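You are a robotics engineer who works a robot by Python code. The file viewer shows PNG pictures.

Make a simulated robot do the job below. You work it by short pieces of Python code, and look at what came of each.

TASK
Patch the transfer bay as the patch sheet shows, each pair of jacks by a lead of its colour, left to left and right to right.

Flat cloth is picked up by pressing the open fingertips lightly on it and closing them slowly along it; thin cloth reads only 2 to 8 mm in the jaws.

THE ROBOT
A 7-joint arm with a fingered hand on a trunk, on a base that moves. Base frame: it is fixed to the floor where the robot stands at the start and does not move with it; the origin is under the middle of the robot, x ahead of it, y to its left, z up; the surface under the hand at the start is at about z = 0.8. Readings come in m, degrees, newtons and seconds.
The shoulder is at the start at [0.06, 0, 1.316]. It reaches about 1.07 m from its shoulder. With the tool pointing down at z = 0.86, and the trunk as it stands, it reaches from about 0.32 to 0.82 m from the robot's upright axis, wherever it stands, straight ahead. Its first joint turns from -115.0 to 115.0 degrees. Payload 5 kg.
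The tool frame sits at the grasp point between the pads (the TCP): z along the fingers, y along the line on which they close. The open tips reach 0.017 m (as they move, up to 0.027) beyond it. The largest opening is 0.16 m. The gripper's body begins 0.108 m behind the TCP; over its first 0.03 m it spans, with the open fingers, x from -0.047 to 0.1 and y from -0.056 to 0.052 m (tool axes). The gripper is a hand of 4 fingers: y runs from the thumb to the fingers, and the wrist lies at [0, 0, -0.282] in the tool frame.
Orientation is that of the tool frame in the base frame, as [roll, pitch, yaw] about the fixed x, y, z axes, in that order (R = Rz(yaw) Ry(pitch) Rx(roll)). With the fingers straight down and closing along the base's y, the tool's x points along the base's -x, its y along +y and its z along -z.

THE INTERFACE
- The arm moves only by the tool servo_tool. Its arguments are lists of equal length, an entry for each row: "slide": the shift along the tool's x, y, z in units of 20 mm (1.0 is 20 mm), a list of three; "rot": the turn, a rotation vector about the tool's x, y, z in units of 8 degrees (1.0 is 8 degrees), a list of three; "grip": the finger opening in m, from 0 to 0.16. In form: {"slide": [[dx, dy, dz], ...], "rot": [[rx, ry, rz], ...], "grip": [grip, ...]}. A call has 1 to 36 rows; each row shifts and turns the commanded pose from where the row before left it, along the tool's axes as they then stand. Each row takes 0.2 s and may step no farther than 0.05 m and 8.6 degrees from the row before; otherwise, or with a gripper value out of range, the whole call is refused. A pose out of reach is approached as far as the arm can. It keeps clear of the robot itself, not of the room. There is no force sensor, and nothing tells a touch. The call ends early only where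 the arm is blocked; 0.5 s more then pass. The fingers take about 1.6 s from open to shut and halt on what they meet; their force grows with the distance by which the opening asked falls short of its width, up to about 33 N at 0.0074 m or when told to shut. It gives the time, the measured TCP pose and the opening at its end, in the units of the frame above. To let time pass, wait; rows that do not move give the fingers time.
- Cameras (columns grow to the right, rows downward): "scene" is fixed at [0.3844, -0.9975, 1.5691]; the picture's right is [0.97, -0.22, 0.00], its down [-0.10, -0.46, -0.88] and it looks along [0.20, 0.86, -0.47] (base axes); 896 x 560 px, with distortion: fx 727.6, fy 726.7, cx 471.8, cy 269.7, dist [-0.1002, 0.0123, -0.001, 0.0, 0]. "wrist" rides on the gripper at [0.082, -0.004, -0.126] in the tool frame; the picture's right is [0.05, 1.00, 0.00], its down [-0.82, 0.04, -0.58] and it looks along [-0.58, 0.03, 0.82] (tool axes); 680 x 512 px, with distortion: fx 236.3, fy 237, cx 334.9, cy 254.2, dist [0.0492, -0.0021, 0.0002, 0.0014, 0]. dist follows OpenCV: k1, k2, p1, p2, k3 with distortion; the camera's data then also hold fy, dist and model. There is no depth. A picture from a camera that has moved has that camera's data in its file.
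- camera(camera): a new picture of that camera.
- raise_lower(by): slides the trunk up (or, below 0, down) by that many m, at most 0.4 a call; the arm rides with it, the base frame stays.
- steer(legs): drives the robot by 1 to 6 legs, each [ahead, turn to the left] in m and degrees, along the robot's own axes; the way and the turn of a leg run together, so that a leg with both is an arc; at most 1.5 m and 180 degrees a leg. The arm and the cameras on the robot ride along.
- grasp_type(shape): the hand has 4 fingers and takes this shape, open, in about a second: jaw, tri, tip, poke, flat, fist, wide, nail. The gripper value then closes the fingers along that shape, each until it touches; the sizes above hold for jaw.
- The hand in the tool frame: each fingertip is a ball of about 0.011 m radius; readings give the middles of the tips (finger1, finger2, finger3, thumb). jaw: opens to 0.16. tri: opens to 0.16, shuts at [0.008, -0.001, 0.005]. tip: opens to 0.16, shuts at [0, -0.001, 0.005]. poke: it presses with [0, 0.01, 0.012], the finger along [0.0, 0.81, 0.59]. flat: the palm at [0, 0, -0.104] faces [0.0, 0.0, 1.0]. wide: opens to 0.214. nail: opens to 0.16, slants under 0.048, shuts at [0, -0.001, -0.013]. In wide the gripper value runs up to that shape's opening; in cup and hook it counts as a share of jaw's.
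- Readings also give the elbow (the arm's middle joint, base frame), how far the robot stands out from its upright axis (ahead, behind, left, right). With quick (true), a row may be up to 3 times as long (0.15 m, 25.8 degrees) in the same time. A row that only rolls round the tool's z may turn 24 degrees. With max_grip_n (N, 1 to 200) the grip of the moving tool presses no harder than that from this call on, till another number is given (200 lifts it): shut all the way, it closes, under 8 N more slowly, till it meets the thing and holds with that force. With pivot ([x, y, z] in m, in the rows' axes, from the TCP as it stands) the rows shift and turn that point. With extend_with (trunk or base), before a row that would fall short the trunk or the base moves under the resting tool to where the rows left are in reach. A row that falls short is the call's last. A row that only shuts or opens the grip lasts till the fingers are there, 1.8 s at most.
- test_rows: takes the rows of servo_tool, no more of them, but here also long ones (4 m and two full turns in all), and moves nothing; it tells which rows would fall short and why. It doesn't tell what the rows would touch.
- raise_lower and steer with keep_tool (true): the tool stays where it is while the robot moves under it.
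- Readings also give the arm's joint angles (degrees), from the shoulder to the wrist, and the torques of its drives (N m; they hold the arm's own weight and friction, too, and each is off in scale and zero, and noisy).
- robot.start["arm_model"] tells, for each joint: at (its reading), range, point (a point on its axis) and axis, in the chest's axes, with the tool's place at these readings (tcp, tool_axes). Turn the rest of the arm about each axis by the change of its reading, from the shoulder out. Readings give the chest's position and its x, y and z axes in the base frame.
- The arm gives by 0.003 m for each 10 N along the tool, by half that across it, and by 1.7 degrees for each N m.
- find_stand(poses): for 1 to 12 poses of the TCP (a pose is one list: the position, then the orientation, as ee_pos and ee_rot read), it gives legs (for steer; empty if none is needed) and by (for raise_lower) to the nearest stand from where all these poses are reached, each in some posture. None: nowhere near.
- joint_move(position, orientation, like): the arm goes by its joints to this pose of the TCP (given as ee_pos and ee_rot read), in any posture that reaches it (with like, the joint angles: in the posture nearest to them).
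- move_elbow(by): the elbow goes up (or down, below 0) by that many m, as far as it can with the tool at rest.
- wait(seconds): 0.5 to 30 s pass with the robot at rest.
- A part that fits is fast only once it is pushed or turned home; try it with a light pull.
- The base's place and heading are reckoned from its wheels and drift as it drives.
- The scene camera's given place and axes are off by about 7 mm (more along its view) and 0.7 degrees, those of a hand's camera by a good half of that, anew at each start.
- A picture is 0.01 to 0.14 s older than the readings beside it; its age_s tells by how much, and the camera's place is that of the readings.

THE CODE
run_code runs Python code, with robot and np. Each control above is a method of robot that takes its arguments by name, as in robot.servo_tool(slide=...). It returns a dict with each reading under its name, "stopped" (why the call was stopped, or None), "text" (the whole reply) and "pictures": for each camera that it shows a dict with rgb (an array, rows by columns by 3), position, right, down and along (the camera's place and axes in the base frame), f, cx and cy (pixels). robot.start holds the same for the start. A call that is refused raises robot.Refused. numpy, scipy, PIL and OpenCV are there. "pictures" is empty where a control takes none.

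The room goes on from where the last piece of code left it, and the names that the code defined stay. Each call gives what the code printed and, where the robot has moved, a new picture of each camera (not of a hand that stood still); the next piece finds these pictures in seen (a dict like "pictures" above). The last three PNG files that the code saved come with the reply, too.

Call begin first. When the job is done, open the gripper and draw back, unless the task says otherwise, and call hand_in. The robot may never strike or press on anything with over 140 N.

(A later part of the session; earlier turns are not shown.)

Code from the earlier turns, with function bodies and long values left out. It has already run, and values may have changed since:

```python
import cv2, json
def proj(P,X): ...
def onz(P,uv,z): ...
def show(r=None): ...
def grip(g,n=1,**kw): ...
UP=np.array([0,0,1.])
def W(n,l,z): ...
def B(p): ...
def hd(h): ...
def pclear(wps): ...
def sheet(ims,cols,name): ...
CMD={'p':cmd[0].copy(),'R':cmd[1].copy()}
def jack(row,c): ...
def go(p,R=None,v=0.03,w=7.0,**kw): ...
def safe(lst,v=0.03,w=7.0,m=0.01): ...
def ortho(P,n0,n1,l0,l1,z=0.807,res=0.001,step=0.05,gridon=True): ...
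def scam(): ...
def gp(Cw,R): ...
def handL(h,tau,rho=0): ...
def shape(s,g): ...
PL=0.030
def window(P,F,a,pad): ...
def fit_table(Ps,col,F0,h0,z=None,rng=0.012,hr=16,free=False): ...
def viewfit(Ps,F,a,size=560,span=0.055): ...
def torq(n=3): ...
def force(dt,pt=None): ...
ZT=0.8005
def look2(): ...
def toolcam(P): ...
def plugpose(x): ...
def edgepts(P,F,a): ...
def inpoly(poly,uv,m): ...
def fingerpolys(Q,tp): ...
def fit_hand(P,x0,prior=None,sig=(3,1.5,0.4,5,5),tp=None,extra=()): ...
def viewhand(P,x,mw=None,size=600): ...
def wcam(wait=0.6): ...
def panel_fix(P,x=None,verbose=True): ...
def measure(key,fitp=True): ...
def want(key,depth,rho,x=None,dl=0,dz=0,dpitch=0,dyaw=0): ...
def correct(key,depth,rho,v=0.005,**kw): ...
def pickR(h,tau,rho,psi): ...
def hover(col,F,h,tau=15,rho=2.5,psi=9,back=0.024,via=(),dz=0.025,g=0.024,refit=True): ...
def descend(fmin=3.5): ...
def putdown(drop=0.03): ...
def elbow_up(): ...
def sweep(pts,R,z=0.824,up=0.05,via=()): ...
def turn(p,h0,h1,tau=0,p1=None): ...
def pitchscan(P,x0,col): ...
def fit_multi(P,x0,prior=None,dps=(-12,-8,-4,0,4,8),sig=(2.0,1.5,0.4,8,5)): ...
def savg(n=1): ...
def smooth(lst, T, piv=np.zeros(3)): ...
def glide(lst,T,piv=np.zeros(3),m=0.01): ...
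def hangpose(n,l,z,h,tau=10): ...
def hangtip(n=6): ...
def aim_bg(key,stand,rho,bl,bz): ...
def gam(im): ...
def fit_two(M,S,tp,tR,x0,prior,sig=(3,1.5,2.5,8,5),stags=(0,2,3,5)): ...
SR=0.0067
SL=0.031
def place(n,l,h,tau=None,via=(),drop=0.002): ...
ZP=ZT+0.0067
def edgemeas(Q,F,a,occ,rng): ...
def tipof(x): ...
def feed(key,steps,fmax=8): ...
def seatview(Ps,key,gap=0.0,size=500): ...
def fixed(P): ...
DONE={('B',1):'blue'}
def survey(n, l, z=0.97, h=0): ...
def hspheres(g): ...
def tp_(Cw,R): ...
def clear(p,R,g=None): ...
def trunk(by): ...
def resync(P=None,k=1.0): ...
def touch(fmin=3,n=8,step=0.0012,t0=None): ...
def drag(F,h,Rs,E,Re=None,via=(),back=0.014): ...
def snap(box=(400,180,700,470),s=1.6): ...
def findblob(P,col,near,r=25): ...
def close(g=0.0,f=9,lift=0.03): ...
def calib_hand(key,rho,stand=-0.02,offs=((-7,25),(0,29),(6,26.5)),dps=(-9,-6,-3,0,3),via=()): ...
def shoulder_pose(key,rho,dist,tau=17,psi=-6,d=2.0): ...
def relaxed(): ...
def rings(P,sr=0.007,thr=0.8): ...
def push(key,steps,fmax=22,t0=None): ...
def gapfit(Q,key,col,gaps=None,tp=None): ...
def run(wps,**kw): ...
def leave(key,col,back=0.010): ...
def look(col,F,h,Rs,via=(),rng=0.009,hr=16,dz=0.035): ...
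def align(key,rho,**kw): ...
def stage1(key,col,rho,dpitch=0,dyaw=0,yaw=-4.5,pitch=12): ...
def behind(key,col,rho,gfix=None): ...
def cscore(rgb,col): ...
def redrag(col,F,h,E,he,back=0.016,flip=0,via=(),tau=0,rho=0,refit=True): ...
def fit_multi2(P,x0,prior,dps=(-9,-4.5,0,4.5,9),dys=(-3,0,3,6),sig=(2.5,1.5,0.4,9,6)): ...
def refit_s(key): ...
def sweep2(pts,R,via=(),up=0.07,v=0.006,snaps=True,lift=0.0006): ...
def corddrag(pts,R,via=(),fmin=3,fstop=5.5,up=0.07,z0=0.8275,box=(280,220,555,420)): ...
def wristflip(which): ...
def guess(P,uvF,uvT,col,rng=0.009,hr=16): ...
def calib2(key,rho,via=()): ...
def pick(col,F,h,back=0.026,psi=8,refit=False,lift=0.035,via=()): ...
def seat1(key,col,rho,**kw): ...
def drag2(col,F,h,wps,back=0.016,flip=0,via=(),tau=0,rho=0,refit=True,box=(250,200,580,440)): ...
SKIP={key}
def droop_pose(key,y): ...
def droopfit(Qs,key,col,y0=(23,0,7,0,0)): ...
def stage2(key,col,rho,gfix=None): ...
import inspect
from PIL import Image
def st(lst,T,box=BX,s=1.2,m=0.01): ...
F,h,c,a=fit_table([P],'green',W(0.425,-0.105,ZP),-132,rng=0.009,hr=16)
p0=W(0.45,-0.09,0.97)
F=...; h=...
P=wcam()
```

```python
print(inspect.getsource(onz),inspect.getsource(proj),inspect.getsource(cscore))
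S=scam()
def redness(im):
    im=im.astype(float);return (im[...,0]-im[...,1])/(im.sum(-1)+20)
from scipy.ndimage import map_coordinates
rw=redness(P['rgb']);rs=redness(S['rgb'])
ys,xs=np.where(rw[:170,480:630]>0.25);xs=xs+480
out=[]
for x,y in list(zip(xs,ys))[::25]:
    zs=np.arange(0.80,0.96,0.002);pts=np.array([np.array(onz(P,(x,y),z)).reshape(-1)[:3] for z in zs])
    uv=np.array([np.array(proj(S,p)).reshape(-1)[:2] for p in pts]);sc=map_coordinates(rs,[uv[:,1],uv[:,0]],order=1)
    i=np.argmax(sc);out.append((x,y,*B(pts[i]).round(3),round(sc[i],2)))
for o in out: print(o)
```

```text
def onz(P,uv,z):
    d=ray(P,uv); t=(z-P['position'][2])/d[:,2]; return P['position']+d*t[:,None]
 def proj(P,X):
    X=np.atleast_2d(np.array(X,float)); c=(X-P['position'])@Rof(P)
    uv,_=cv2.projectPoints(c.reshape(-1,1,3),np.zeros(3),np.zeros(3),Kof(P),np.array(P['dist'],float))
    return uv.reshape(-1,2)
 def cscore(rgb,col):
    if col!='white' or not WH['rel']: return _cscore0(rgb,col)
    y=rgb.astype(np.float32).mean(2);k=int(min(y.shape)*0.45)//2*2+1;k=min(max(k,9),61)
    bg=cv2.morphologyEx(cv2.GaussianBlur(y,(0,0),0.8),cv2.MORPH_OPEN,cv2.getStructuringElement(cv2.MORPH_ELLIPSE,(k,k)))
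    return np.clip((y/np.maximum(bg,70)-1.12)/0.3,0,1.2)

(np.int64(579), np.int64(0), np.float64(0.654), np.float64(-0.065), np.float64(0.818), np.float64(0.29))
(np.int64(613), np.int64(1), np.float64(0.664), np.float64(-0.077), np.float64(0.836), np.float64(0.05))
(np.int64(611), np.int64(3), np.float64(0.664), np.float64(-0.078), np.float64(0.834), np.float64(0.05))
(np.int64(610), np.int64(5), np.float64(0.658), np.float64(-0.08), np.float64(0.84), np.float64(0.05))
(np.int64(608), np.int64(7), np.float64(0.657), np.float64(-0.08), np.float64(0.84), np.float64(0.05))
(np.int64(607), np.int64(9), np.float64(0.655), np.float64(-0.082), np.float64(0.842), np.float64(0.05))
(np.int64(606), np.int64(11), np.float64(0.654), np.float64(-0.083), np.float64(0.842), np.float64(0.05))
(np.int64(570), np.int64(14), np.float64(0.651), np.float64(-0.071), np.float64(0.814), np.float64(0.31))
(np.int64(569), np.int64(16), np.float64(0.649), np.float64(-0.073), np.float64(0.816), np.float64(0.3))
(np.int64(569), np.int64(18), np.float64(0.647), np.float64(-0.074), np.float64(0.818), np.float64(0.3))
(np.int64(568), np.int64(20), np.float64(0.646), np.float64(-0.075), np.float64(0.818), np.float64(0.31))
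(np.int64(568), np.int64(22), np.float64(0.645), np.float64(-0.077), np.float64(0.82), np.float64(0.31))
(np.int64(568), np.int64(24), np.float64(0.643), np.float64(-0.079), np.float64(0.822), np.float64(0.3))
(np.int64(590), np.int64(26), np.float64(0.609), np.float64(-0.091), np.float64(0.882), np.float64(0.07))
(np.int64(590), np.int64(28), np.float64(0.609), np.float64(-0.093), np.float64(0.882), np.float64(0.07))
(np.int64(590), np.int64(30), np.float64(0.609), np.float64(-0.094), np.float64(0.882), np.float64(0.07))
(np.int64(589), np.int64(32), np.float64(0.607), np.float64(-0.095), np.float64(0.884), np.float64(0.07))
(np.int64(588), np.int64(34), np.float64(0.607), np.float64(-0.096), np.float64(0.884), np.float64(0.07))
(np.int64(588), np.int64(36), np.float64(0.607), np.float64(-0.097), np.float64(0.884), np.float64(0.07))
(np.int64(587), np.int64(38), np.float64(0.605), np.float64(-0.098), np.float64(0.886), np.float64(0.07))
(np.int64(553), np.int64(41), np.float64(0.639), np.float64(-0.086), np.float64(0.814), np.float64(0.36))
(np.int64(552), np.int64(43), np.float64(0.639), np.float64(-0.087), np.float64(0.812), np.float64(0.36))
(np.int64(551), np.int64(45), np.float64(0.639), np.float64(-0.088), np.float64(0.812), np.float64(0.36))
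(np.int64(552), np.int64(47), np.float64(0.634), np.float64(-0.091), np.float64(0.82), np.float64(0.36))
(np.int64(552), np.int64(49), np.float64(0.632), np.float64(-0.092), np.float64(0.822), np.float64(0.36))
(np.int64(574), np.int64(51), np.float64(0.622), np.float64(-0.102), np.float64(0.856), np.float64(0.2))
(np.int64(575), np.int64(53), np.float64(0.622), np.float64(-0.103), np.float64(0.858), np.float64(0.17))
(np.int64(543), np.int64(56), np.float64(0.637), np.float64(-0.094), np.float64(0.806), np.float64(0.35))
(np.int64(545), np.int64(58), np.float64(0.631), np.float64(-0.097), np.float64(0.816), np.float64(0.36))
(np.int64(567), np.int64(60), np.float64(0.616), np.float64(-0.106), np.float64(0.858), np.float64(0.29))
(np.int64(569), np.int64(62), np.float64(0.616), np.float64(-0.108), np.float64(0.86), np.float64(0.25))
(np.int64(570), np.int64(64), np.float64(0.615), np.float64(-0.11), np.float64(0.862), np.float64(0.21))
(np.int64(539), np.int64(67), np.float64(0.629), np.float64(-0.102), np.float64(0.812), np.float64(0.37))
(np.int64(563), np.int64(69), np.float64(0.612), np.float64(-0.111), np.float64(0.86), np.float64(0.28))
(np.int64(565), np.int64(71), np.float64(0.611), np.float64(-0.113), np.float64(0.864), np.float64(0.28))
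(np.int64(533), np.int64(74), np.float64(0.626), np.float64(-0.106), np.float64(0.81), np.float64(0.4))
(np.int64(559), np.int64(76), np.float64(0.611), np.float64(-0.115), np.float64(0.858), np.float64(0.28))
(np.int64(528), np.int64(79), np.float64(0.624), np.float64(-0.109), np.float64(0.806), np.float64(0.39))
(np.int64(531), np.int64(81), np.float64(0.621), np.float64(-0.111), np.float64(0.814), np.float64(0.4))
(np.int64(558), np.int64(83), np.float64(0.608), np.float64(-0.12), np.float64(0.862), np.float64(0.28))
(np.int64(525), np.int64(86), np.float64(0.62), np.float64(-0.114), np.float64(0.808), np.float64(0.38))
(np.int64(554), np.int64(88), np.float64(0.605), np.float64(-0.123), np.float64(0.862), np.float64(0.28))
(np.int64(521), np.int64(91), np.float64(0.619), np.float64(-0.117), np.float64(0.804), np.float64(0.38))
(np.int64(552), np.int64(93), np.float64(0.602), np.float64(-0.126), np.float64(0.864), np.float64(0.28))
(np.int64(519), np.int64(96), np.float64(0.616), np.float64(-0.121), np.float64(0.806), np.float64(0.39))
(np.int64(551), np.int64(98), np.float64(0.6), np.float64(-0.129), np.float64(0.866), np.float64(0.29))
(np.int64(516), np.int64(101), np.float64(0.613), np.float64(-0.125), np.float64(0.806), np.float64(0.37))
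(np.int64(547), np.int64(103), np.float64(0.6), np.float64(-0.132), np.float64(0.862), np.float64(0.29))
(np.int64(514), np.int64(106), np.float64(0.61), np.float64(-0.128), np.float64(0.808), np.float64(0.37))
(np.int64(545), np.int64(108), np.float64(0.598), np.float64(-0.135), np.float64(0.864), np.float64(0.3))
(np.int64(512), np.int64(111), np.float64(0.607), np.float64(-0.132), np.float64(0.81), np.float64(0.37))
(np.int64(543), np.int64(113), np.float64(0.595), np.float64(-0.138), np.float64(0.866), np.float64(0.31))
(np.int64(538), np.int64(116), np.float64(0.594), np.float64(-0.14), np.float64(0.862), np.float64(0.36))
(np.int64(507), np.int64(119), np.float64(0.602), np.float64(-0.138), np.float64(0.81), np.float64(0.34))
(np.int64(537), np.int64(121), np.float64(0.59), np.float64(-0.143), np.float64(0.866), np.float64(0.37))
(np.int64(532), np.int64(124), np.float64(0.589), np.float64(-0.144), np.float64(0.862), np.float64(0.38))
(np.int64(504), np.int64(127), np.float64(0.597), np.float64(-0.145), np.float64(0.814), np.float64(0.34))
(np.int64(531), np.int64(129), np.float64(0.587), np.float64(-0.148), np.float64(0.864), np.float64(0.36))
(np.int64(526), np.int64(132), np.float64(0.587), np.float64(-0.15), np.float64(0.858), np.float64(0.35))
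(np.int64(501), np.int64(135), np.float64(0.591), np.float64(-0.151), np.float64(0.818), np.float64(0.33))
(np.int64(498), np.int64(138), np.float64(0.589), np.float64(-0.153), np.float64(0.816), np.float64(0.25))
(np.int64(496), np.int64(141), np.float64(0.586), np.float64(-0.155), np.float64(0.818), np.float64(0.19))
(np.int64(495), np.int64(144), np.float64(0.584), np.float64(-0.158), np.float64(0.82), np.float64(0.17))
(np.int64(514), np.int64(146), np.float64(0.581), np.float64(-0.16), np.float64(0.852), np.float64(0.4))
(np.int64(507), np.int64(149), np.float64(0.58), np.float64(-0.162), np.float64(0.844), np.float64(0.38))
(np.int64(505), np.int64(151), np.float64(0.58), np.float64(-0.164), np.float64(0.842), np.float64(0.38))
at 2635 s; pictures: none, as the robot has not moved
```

```python
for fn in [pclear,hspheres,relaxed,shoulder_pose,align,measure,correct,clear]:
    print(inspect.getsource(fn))
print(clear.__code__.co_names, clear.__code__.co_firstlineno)
key=('B',7);SKIP.clear();SKIP.add(key)
for rho in (22,26,30,34):
    p,R=want(key,0.012,rho,x=[26,-0.9,5.5,8,-3.5]);print(rho,[(round(c*1000,1),n) for c,n in clear(p,R,0.0)[:4]],[(round(c*1000,1),n) for c,n in clear(p,R,0.019)[:3]])
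```

```text
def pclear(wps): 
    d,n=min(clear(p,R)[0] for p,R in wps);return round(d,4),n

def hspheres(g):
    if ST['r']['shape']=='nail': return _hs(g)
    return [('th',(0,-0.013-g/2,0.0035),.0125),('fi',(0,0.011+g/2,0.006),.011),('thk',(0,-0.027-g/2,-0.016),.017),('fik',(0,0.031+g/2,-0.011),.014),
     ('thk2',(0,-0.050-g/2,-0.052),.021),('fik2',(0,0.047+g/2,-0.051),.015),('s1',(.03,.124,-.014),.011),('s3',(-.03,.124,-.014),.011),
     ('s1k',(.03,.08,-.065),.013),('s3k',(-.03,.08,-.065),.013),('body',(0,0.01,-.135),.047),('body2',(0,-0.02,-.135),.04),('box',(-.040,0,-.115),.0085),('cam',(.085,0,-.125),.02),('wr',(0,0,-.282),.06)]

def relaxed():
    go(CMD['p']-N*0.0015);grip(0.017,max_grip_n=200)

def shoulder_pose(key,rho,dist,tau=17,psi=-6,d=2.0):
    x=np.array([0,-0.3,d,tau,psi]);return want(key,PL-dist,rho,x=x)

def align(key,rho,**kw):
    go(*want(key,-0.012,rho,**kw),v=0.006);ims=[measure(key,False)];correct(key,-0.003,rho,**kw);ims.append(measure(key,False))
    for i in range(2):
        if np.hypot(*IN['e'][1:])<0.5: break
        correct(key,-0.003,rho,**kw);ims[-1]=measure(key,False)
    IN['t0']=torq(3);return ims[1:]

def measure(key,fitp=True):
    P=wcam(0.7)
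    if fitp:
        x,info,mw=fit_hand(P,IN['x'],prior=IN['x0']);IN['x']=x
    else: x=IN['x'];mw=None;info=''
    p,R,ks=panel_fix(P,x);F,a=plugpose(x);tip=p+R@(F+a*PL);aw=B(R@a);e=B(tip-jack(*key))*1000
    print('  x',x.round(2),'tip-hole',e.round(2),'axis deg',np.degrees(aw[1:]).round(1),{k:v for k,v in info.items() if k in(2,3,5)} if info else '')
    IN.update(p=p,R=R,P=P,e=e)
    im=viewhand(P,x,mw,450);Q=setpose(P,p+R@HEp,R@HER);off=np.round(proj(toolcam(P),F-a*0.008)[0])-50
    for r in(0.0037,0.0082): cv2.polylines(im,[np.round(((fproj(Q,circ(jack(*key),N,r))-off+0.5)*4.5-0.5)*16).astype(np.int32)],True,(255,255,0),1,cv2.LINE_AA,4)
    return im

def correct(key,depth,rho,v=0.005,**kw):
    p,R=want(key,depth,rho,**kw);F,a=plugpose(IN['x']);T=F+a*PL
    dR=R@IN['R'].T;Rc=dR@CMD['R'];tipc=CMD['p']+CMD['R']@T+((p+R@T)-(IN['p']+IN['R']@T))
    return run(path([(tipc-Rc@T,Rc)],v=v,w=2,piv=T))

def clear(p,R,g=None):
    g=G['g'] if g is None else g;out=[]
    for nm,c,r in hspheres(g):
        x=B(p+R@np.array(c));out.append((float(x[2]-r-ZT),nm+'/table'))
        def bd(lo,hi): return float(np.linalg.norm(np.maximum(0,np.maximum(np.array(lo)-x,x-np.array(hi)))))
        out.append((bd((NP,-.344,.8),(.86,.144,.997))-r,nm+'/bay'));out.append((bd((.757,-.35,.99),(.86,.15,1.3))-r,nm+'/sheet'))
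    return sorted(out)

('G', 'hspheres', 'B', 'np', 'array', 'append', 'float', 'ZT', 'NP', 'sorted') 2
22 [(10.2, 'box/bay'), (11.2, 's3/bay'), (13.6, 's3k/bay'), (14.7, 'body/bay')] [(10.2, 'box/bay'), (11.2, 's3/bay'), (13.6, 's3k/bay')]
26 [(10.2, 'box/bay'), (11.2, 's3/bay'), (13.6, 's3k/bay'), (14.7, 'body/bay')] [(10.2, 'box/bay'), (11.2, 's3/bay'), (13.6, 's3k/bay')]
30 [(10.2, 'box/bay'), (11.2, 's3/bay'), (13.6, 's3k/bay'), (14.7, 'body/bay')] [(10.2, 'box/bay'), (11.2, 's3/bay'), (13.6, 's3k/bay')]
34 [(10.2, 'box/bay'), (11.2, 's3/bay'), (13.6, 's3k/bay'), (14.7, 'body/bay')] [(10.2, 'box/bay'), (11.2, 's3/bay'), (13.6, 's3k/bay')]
at 2635 s; pictures: none, as the robot has not moved
```

```python
def hcaps(g,closed):
    sp=np.array((.096,.004) if closed else (.124,-.014));o=[]
    def link(nm,a,ra,b,rb,k=6):
        for u in np.linspace(0,1,k): o.append((nm,np.array(a)*(1-u)+np.array(b)*u,ra*(1-u)+rb*u))
    th=(0,-0.012-g/2,-0.014);thk=(0,-0.040-g/2,-0.018);th2=(0,-0.063-g/2.5,-0.055);fi=(0,0.011+g/2,-0.012);fk=(0,0.039+g/2,-0.017);f2=(0,0.06+g/2.5,-0.055)
    link('th',th,.012,thk,.014);link('th2',thk,.014,th2,.019);link('th3',th2,.019,(0,-0.04,-0.12),.019)
    link('fi',fi,.011,fk,.012);link('fi2',fk,.012,f2,.014);link('fi3',f2,.014,(0,0.035,-0.11),.014)
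    for s,x in (('s1',.03),('s3',-.03)):
        k=(x,.066,-.057) if closed else (x,.075,-.06)
        link(s,(x,*sp),.011,k,.013,9);link(s+'k',k,.013,(x,.035,-.105),.013)
    o+=[('body',np.array((0,0.01,-.135)),.047),('body2',np.array((0,-0.02,-.135)),.04),('box',np.array((-.040,0,-.115)),.0085)]
    return o
def plugclear(p,R,g,closed,keys=None,top=2):
    out={}
    for nm,c,r in hcaps(g,closed):
        x=B(p+R@c)
        for k in (keys or DONE):
            j=B(jack(*k));s=j[0]-x[0];rad=np.hypot(x[1]-j[1],x[2]-j[2])
            d1=np.hypot(max(0,s-SL),max(0,rad-SR));d2=np.hypot(max(0,s-SL-0.013),max(0,rad-0.0035))
            d=min(d1,d2)-r;kk=nm+'/%s%d'%k;out[kk]=min(out.get(kk,9),d)
    return sorted((round(d*1000,1),n) for n,d in out.items())[:top]
def phases(key,rho,keys=None,x=[26,-0.9,5.5,8,-3.5],tau=17):
    print('rho',rho)
    print('  feed  ',plugclear(*want(key,0.012,rho,x=x),0.008,True,keys))
    print('  open13',plugclear(*want(key,0.011,rho,x=x),0.013,False,keys))
    print('  sh open',plugclear(*shoulder_pose(key,rho,0.059,tau=tau,d=1.5),0.017,False,keys))
    print('  sh end',plugclear(*shoulder_pose(key,rho,0.041,tau=tau,d=1.5),0.0,True,keys))
    for b in (0.051,0.065,0.075): print('  leave',b,plugclear(*shoulder_pose(key,rho,b,tau=tau,d=1.5),0.019,False,keys))
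for rho in (22,26,30): phases(('B',7),rho)
phases(('B',6),30,keys=[('B',5),('B',4),('B',3)])
phases(('B',8),30,keys=list(DONE)+[('B',7)])
print(SL,SR,PL)
```

```text
rho 22
  feed   [(np.float64(5.9), 'fi/B6'), (np.float64(10.4), 'fi2/B6')]
  open13 [(np.float64(0.8), 's3/T4'), (np.float64(5.5), 'fi/B6')]
  sh open [(np.float64(4.1), 's3/T4'), (np.float64(10.9), 'fi/B6')]
  sh end [(np.float64(2.4), 'fi/B6'), (np.float64(4.6), 'fi2/B6')]
  leave 0.051 [(np.float64(2.5), 's3/T4'), (np.float64(4.9), 'fi/B6')]
  leave 0.065 [(np.float64(5.8), 's3/T4'), (np.float64(15.8), 'fi/B6')]
  leave 0.075 [(np.float64(11.7), 's3/T4'), (np.float64(25.0), 'fi/B6')]
rho 26
  feed   [(np.float64(7.9), 'fi/B6'), (np.float64(12.9), 'fi2/B6')]
  open13 [(np.float64(-4.4), 's3/T4'), (np.float64(7.7), 'fi/B6')]
  sh open [(np.float64(-1.4), 's3/T4'), (np.float64(11.9), 'fi/B6')]
  sh end [(np.float64(4.4), 'fi/B6'), (np.float64(7.1), 'fi2/B6')]
  leave 0.051 [(np.float64(-2.4), 's3/T4'), (np.float64(6.3), 'fi/B6')]
  leave 0.065 [(np.float64(0.8), 's3/T4'), (np.float64(16.7), 'fi/B6')]
  leave 0.075 [(np.float64(8.0), 's3/T4'), (np.float64(25.6), 'fi/B6')]
rho 30
  feed   [(np.float64(9.9), 'fi/B6'), (np.float64(15.3), 'fi2/B6')]
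  open13 [(np.float64(-10.1), 's3/T4'), (np.float64(9.8), 'fi/B6')]
  sh open [(np.float64(-7.3), 's3/T4'), (np.float64(13.1), 'fi/B6')]
  sh end [(np.float64(6.4), 'fi/B6'), (np.float64(9.6), 'fi2/B6')]
  leave 0.051 [(np.float64(-7.3), 's3/T4'), (np.float64(7.9), 'fi/B6')]
  leave 0.065 [(np.float64(-4.1), 's3/T4'), (np.float64(17.7), 'fi/B6')]
  leave 0.075 [(np.float64(5.3), 's3/T4'), (np.float64(26.3), 'fi/B6')]
rho 30
  feed   [(np.float64(9.9), 'fi/B5'), (np.float64(15.3), 'fi2/B5')]
  open13 [(np.float64(9.8), 'fi/B5'), (np.float64(16.7), 'fi2/B5')]
  sh open [(np.float64(13.1), 'fi/B5'), (np.float64(21.2), 'fi2/B5')]
  sh end [(np.float64(6.4), 'fi/B5'), (np.float64(9.6), 'fi2/B5')]
  leave 0.051 [(np.float64(7.9), 'fi/B5'), (np.float64(17.3), 'fi2/B5')]
  leave 0.065 [(np.float64(17.7), 'fi/B5'), (np.float64(25.8), 'fi2/B5')]
  leave 0.075 [(np.float64(26.3), 'fi/B5'), (np.float64(33.6), 'fi2/B5')]
rho 30
  feed   [(np.float64(9.9), 'fi/B7'), (np.float64(15.3), 'fi2/B7')]
  open13 [(np.float64(9.8), 'fi/B7'), (np.float64(16.7), 'fi2/B7')]
  sh open [(np.float64(13.1), 'fi/B7'), (np.float64(21.2), 'fi2/B7')]
  sh end [(np.float64(6.4), 'fi/B7'), (np.float64(9.6), 'fi2/B7')]
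  leave 0.051 [(np.float64(7.9), 'fi/B7'), (np.float64(17.3), 'fi2/B7')]
  leave 0.065 [(np.float64(17.7), 'fi/B7'), (np.float64(25.6), 's3/T4')]
  leave 0.075 [(np.float64(26.3), 'fi/B7'), (np.float64(28.5), 's3/T4')]
0.031 0.0067 0.03
at 2635 s; pictures: none, as the robot has not moved
```

```python
F,h,c,a=fit_table([P],'green',W(0.413,-0.138,ZP),-117,rng=0.009,hr=16);print(B(F),h,c)
shape('nail',0.023)
R=pickR(h,10,1.8,8);Cw=F-hd(h)*0.026;Cw[2]=ZT+0.013
safe([gp(Cw+UP*0.10,R),gp(Cw+UP*0.06,R)],v=0.02);P=wcam(0.6);resync(P,0.9)
F,h,c,a=fit_table([P],'green',F,h,rng=0.006,hr=8);print(B(F),h,c)
v=viewfit([P],F,a,450)
v+=pick('green',F,h)
sheet(v,4,'v.png');show()
```

```text
[ 0.4136 -0.1369  0.8072] -118.26027683861673 -1.5906488033039745
[ 0.4138 -0.1372  0.8072] -118.17811747868429 -1.3412673477248758
fit [ 0.4138 -0.1372  0.8072] -118.2 0 shift [0. 0. 0.] off [2.455  1.1406 0.0955] [-37.6, 55.5, -13.6, 124.2, 21.4, 3.6, -2.7]
  z 0.8135 cmd 0.8145 f [-0.  -0.1 -0.3]
  z 0.8127 cmd 0.8133 f [0.3 0.2 0.7]
  z 0.8124 cmd 0.8121 f [-0.8 -0.5  0.7]
  z 0.8118 cmd 0.8109 f [-1.2  0.1  3.3]
  z 0.8122 cmd 0.8097 f [-0.9 -0.1  6.8]
pinch-aim [ 0.3 -0.  -1.3]
  cands [(44.7, 27.0, 10.8), (44.7, 27.0, 10.8), (44.6, 27.0, 10.8)]
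width 0.0096 0.0054 x [27.04 -0.53  6.16 10.84 -4.5 ] {0: (6.0, 0.2), 1: (4.0, -0.25), 2: (12.3, 0.16), 3: (11.0, 0.01), 4: (3.0, 0.16), 5: (4.9, 0.2)}
t 2658.0 p [0.43, 0.1102, 0.832] [178.2, 9.8, 99.0] g 0.0054 q [-37.8, 54.6, -13.8, 124.7, 21.0, 4.0, -2.6]
at 2658 s; pictures: scene, wrist, v.png
```

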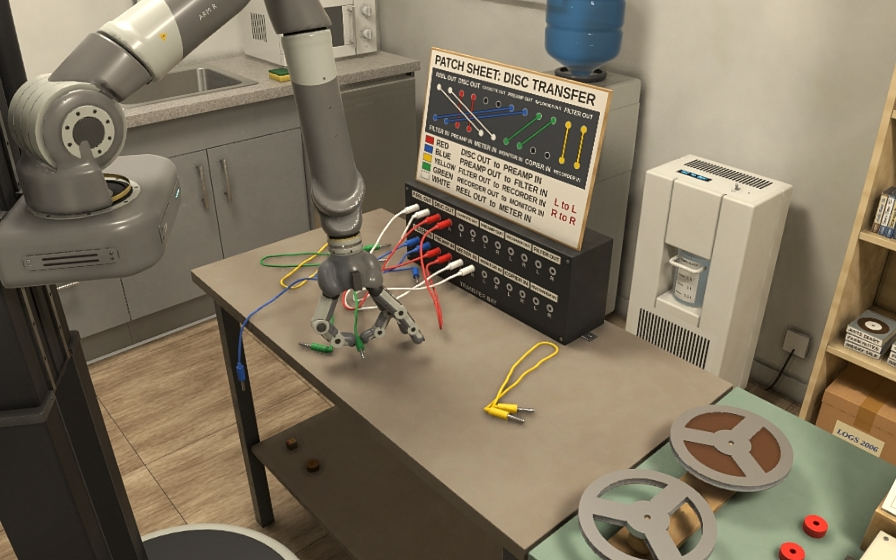

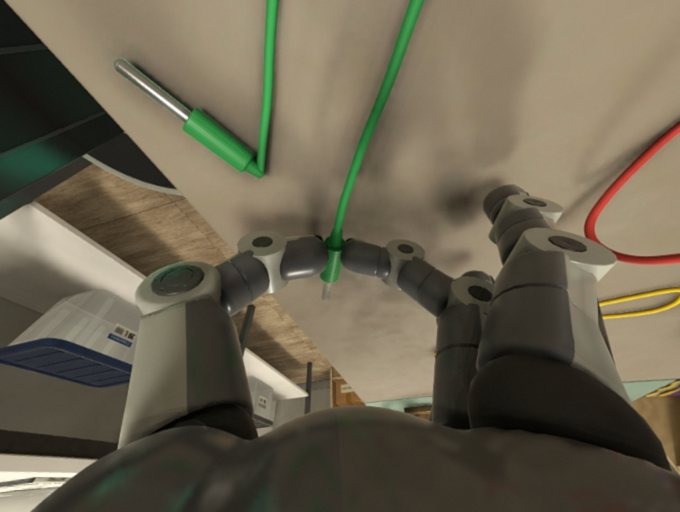

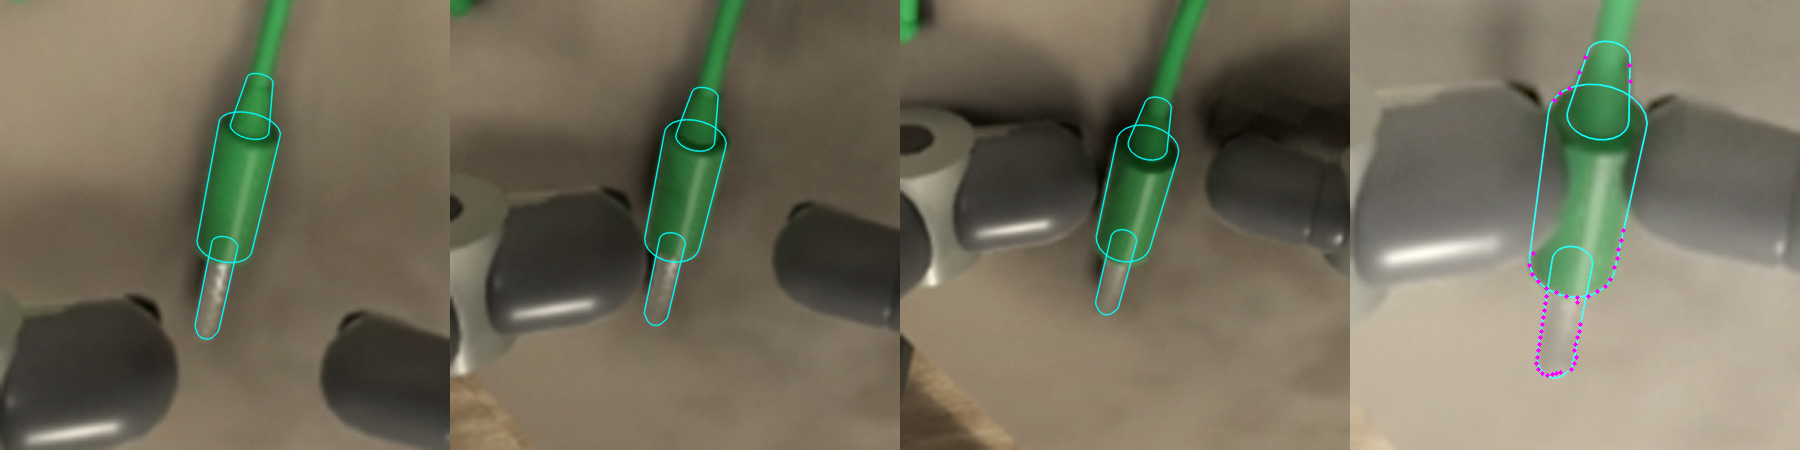

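```python
key=('B',7);rho=22;SKIP.clear();SKIP.add(key);col='green'
ims=[];BX=(280,180,560,420)
st([gp(W(0.44,-0.125,0.885),handL(-100,5,2)),gp(W(0.49,-0.175,0.91),handL(-60,3,5))],4,BX,1.6,m=0.004)
st([gp(W(0.58,-0.185,0.92),handL(-15,5,15)),gp(W(0.645,-0.135,0.905),handL(5,8,22))],5,BX,1.6,m=0.004)
v=calib2(key,rho)
sheet(ims,2,'o.png');sheet(v,4,'v.png');show()
```

```text
w 0.0053 [ 0.49  -0.175  0.91 ]
w 0.0044 [ 0.645 -0.135  0.905]
  cands [(57.6, 24.6, 1.6, 0.2), (57.6, 24.6, 1.6, 0.1), (57.6, 24.5, 1.5, 0.2), (57.5, 24.6, 1.7, 0.1), (57.5, 24.5, 1.5, 0.2), (57.3, 24.4, 1.4, 0.2)]
x [24.6  -0.86  6.24  1.62  0.16] {0: (7.0, -0.0), 1: (5.0, 0.04), 2: (22.0, 0.19), 3: (11.0, 0.05), 4: (2.0, -0.04), 5: (8.6, -0.16)}
  cands [(62.0, 24.4, 1.3, 0.0), (61.9, 24.4, 1.4, 0.0), (61.9, 24.4, 1.3, 0.0), (61.9, 24.4, 1.3, -0.0), (61.9, 24.4, 1.3, 0.0), (61.9, 24.4, 1.3, 0.0)]
x [24.41 -0.89  6.18  1.29  0.03] {0: (7.0, -0.25), 1: (5.0, 0.04), 2: (21.2, -0.04), 3: (11.0, 0.04), 4: (2.0, 0.19), 5: (9.0, -0.07)}
tip diff 0.4 w 0.0034
t 2678.8 p [0.6445, 0.2099, 0.8755] [157.0, 11.6, -150.7] g 0.0034 q [18.6, 71.4, 39.4, 86.5, -31.6, 37.4, -114.9]
at 2679 s; pictures: scene, wrist, o.png, v.png
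```

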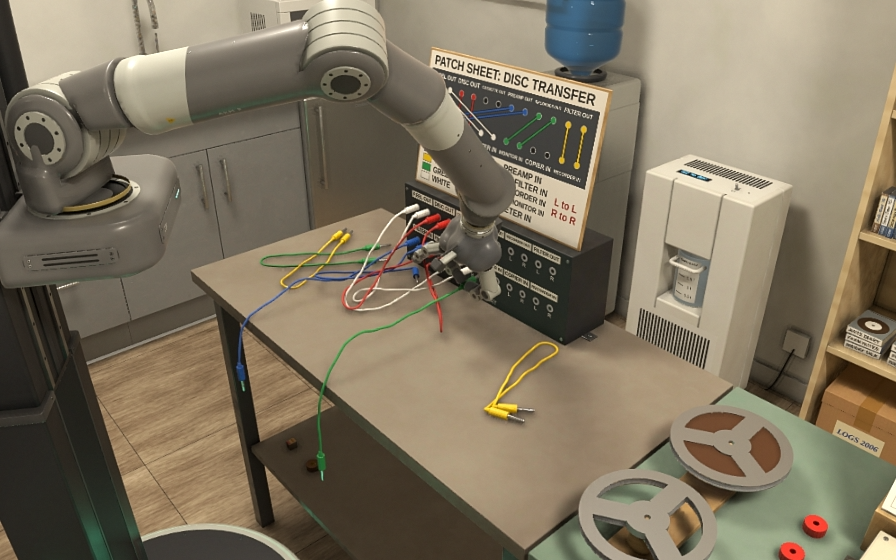

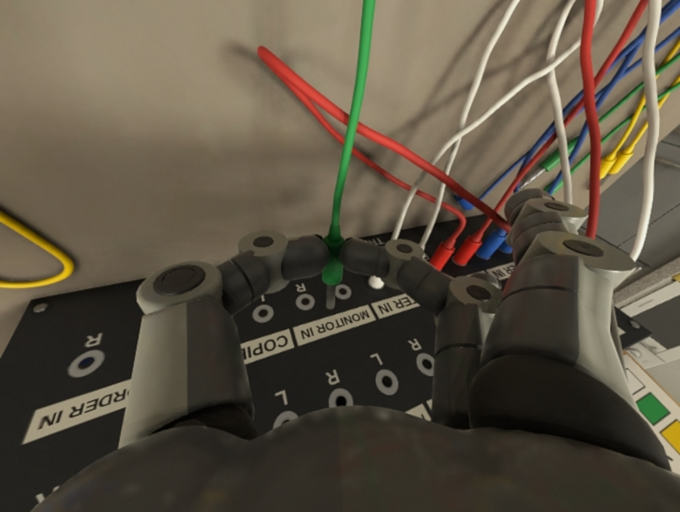

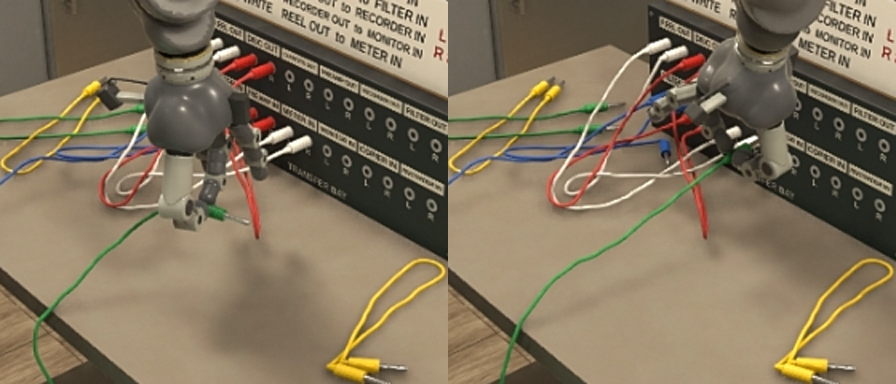

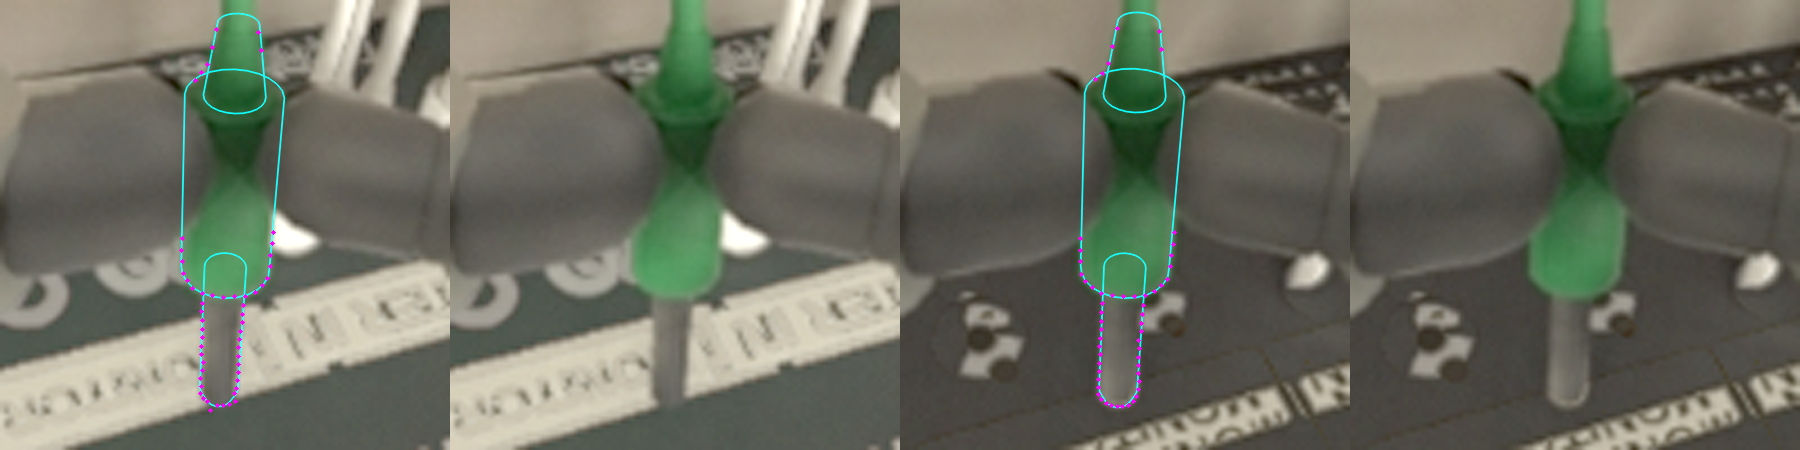

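```python
ok,v=seat1(key,col,rho,dpitch=3,dyaw=2,yaw=-4.5,pitch=8)
print(ok);sheet(v,4,'v.png');show()
```

```text
rings B8 B11  corr [-0.31  0.57 -0.18] rms 0.03
  x [24.51 -0.87  6.21  1.46  0.1 ] tip-hole [-13.46   1.79  -1.37] axis deg [1.8 2.9] 
  rings B8 B11  corr [-0.36  0.41 -0.69] rms 0.03
  x [24.51 -0.87  6.21  1.46  0.1 ] tip-hole [-3.13  0.63  0.13] axis deg [2.  3.3] 
  rings B8 B11  corr [-0.44 -0.04 -0.34] rms 0.03
  x [24.51 -0.87  6.21  1.46  0.1 ] tip-hole [-3.78 -0.16 -0.59] axis deg [2.  2.5] 
  rings B8 B11  corr [-0.52  0.52  0.53] rms 0.02
  x [24.51 -0.87  6.21  1.46  0.1 ] tip-hole [-2.41 -0.03  0.44] axis deg [2.1 2.9] 
  rings B8 B11  corr [ 0.16  0.98 -0.65] rms 0.01
  x [24.51 -0.87  6.21  1.46  0.1 ] tip-hole [2.18 0.29 0.16] axis deg [2.1 2.9] 
force [-0.1 -0.2  0.4] 0.003 clear [(10.1, 'box/bay'), (13.2, 'body/bay')]
  rings B8 B11  corr [-1.33 -0.09 -0.84] rms 0.03
  x [24.51 -0.87  6.21  1.46  0.1 ] tip-hole [ 6.3  -0.35  0.76] axis deg [2.2 3. ] 
force [0.3 1.2 0.4] 0.0026 clear [(6.1, 'box/bay'), (9.2, 'body/bay')]
  rings B8 B11  corr [-0.23  0.63 -0.45] rms 0.02
  x [25.16 -0.87  6.21  8.   -4.5 ] tip-hole [ 8.13 -2.04  0.61] axis deg [-0.5  0. ] 
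  rings B8 B11  corr [ 0.02  0.52 -0.82] rms 0.03
  x [25.16 -0.87  6.21  8.   -4.5 ] tip-hole [ 8.47 -1.86 -0.68] axis deg [-0.5 -0. ] 
force [-2.6  0.3  1.1] 0.0026 clear [(10.5, 's3/bay'), (13.3, 'box/bay')]
  rings B8 B11  corr [-0.69  0.7  -0.52] rms 0.02
  x [25.16 -0.87  6.21  8.   -4.5 ] tip-hole [10.24 -1.34 -1.52] axis deg [-0.5 -0.2] 
force [-4.1  0.2  0.8] 0.0026 clear [(8.6, 's3/bay'), (11.2, 'box/bay')]
  rings B8 B11  corr [-0.69  0.81 -0.21] rms 0.03
  x [25.16 -0.87  6.21  8.   -4.5 ] tip-hole [12.79 -1.32 -0.81] axis deg [-0.4 -0.1] 
force [-2.4  0.5  0.3] 0.0032 clear [(6.3, 's3/bay'), (8.8, 'box/bay')]
  rings B8 B11  corr [-0.69  0.81 -0.21] rms 0.03
gap 21.5
refit [19.7 -1.3  6.3  6.3 -2.1] 20.8 depth 7.4
  rings B8 B11  corr [-0.6  -0.03 -0.81] rms 0.02
gapfit 19.5
True
t 2710.3 p [0.6633, 0.2494, 0.8609] [158.3, 9.2, -149.5] g 0.0132 q [10.8, 75.2, 37.7, 76.4, -32.8, 43.5, -114.5]
at 2711 s; pictures: scene, wrist, v.png
```

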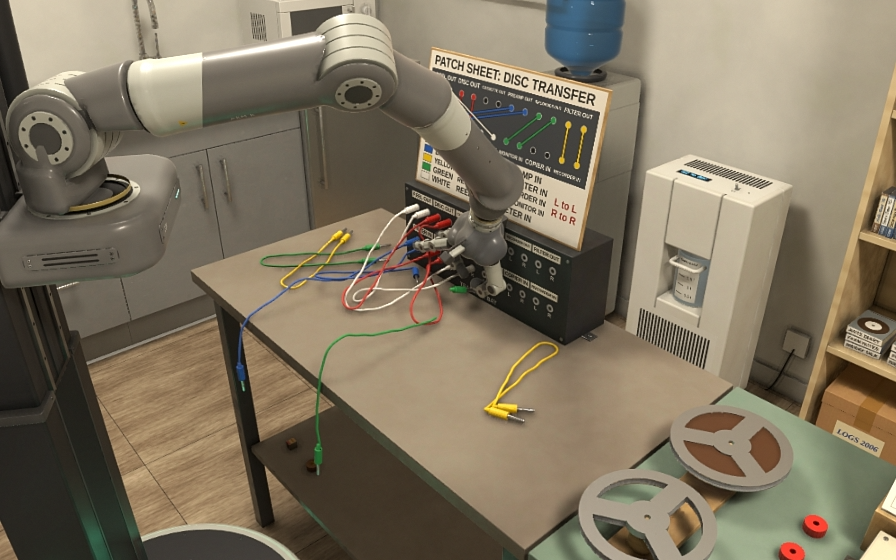

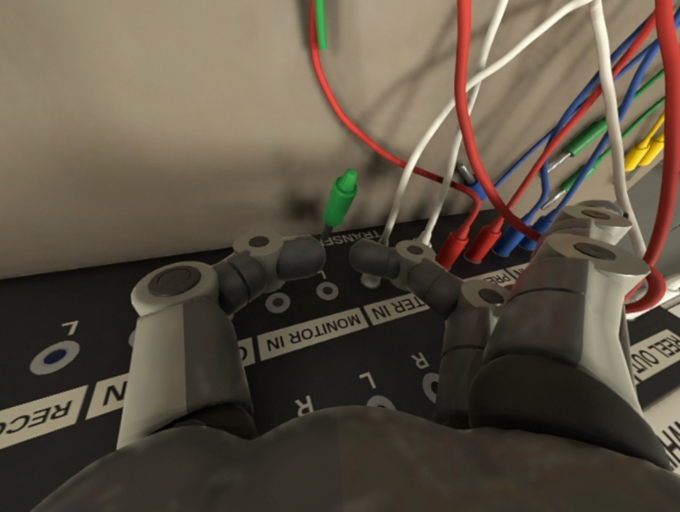

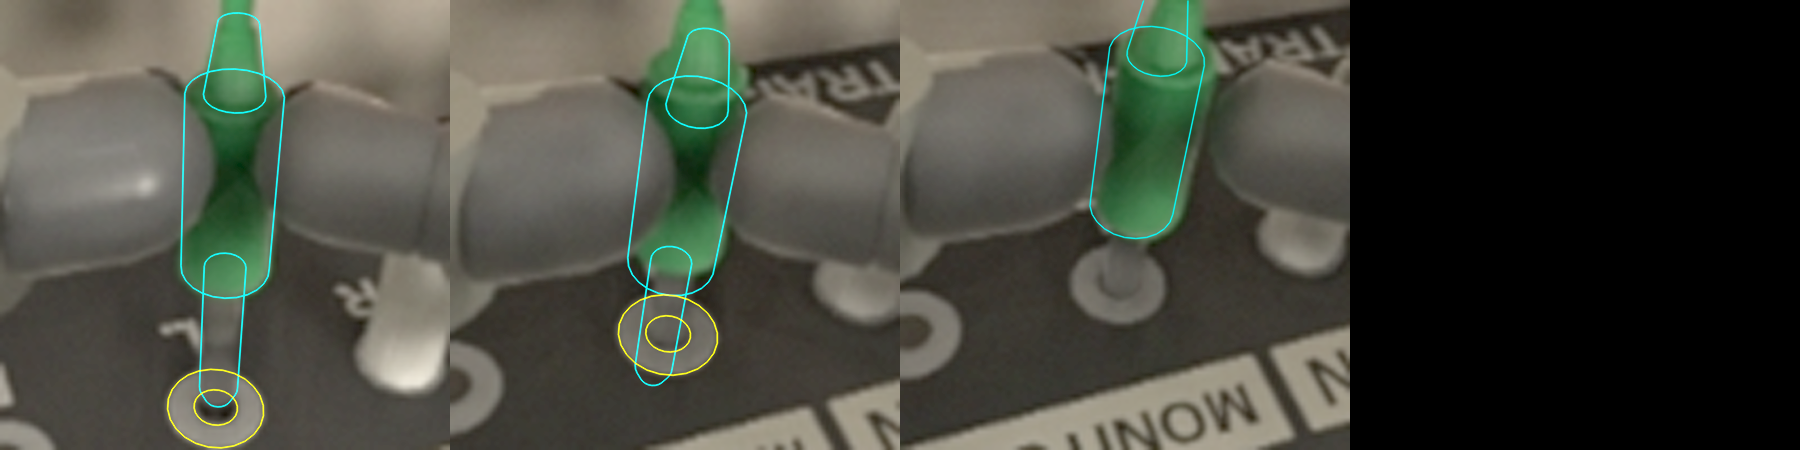

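```python
P=wcam(0.5);S=scam()
a=cv2.resize(S['rgb'][230:380,380:530],None,fx=6,fy=6,interpolation=cv2.INTER_CUBIC)
b=cv2.resize(P['rgb'][0:300,230:530],None,fx=3,fy=3,interpolation=cv2.INTER_CUBIC)
Image.fromarray(np.hstack([gam(a),gam(b)])).save('v.png');show()
```

```text
t 2714.2 p [0.6633, 0.2493, 0.8608] [158.2, 9.2, -149.5] g 0.0128 q [10.9, 75.2, 37.7, 76.4, -32.8, 43.6, -114.5]
at 2715 s; pictures: scene, wrist, v.png
```

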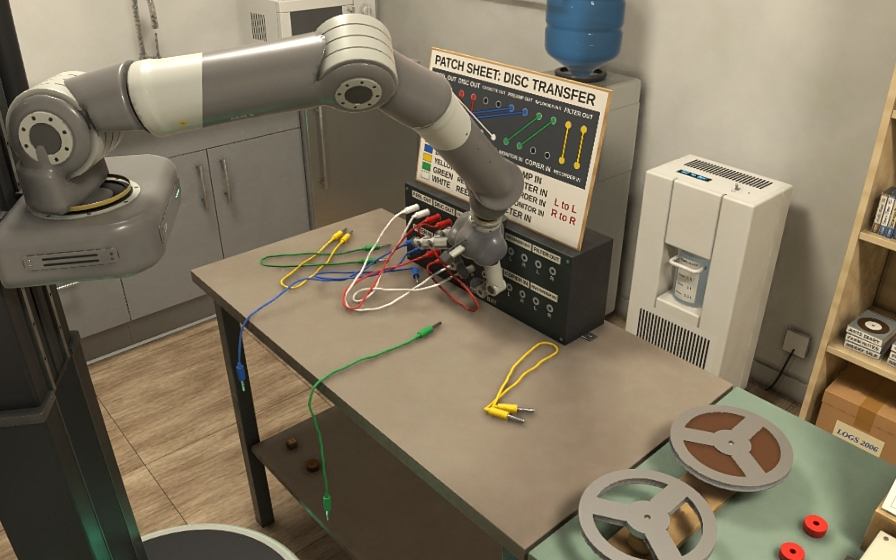

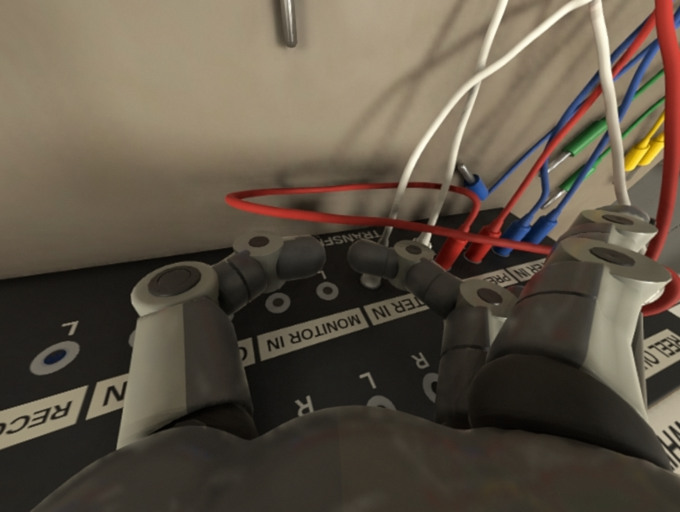

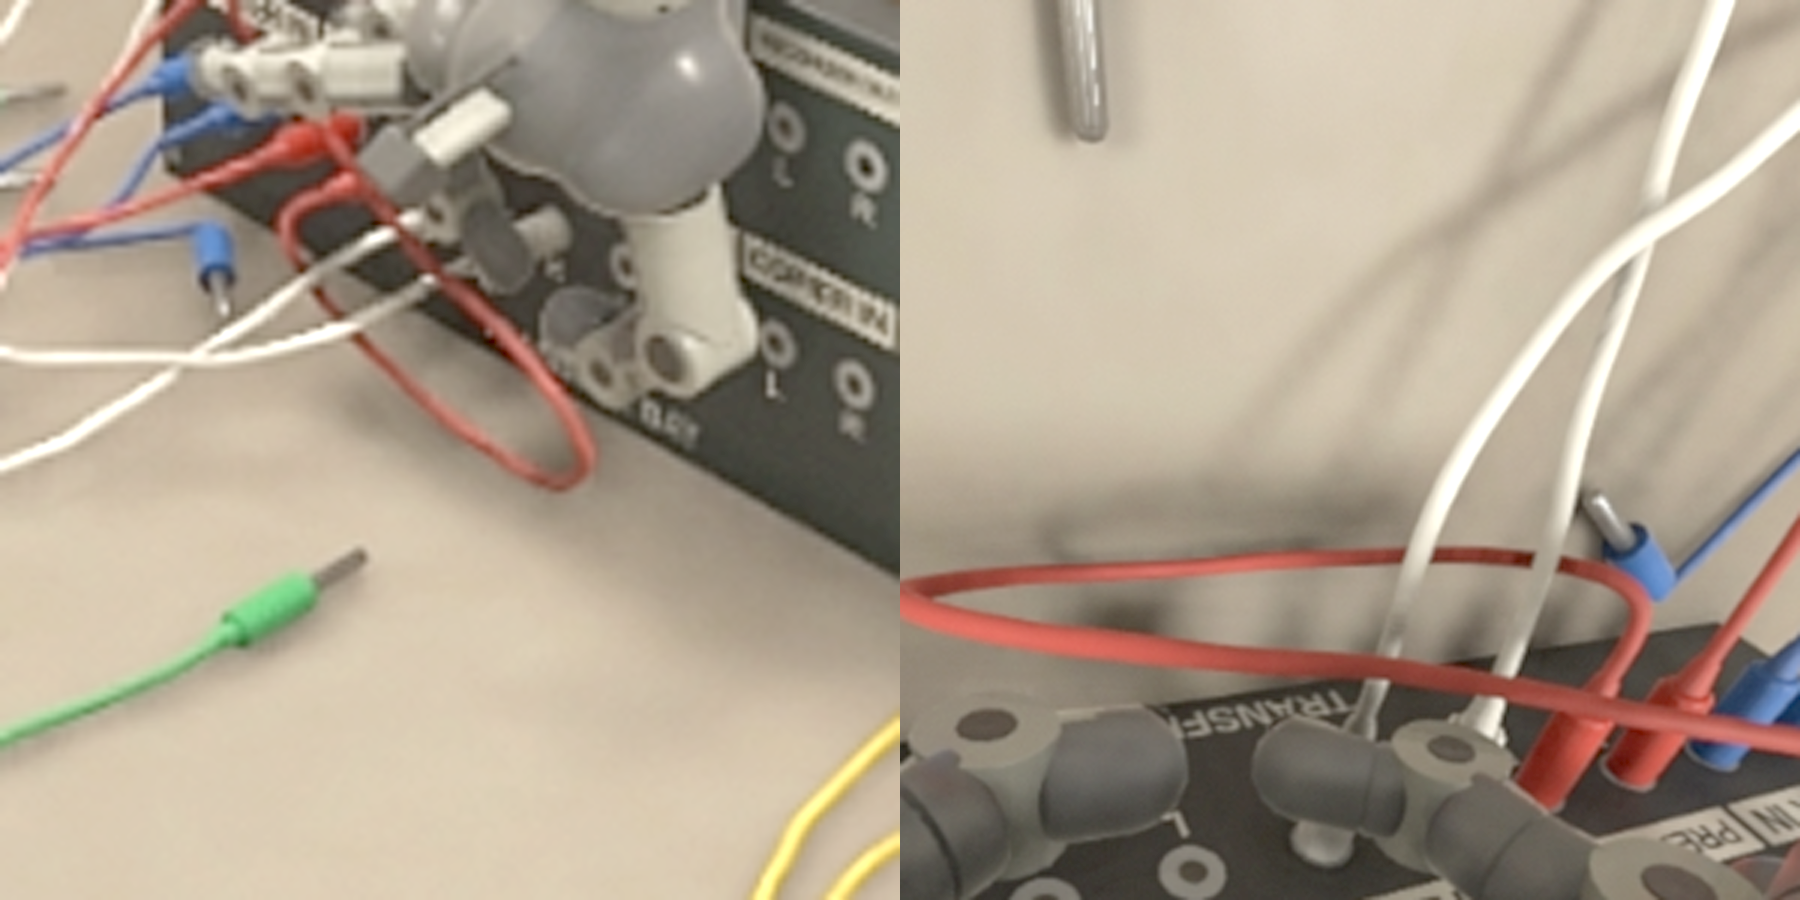

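```python
ims=[]
def mv(dn,dl,dz,v=0.005,box=(380,190,530,350),s=3):
    p=CMD['p']+W(dn,dl,dz);c=clear(p,CMD['R'])[0];assert c[0]>0.004,c
    go(p,v=v);ims.append(gam(snap(box,s)))
mv(-0.003,-0.03,0.0);mv(-0.003,-0.03,0.02);mv(-0.01,-0.02,0.05,v=0.008)
safe([gp(W(0.60,-0.17,0.99),handL(0,5,0))],v=0.015);P=wcam(0.6);resync(P);P=wcam();ims.append(gam(snap((380,190,530,350),3)))
sheet(ims,4,'v.png');show()
```

```text
t 2726.4 p [0.6048, 0.1545, 0.9782] [179.5, 5.1, -150.6] g 0.0128 q [4.9, 45.2, 25.2, 103.6, -39.7, 38.0, -91.3]
at 2726 s; pictures: scene, wrist, v.png
```

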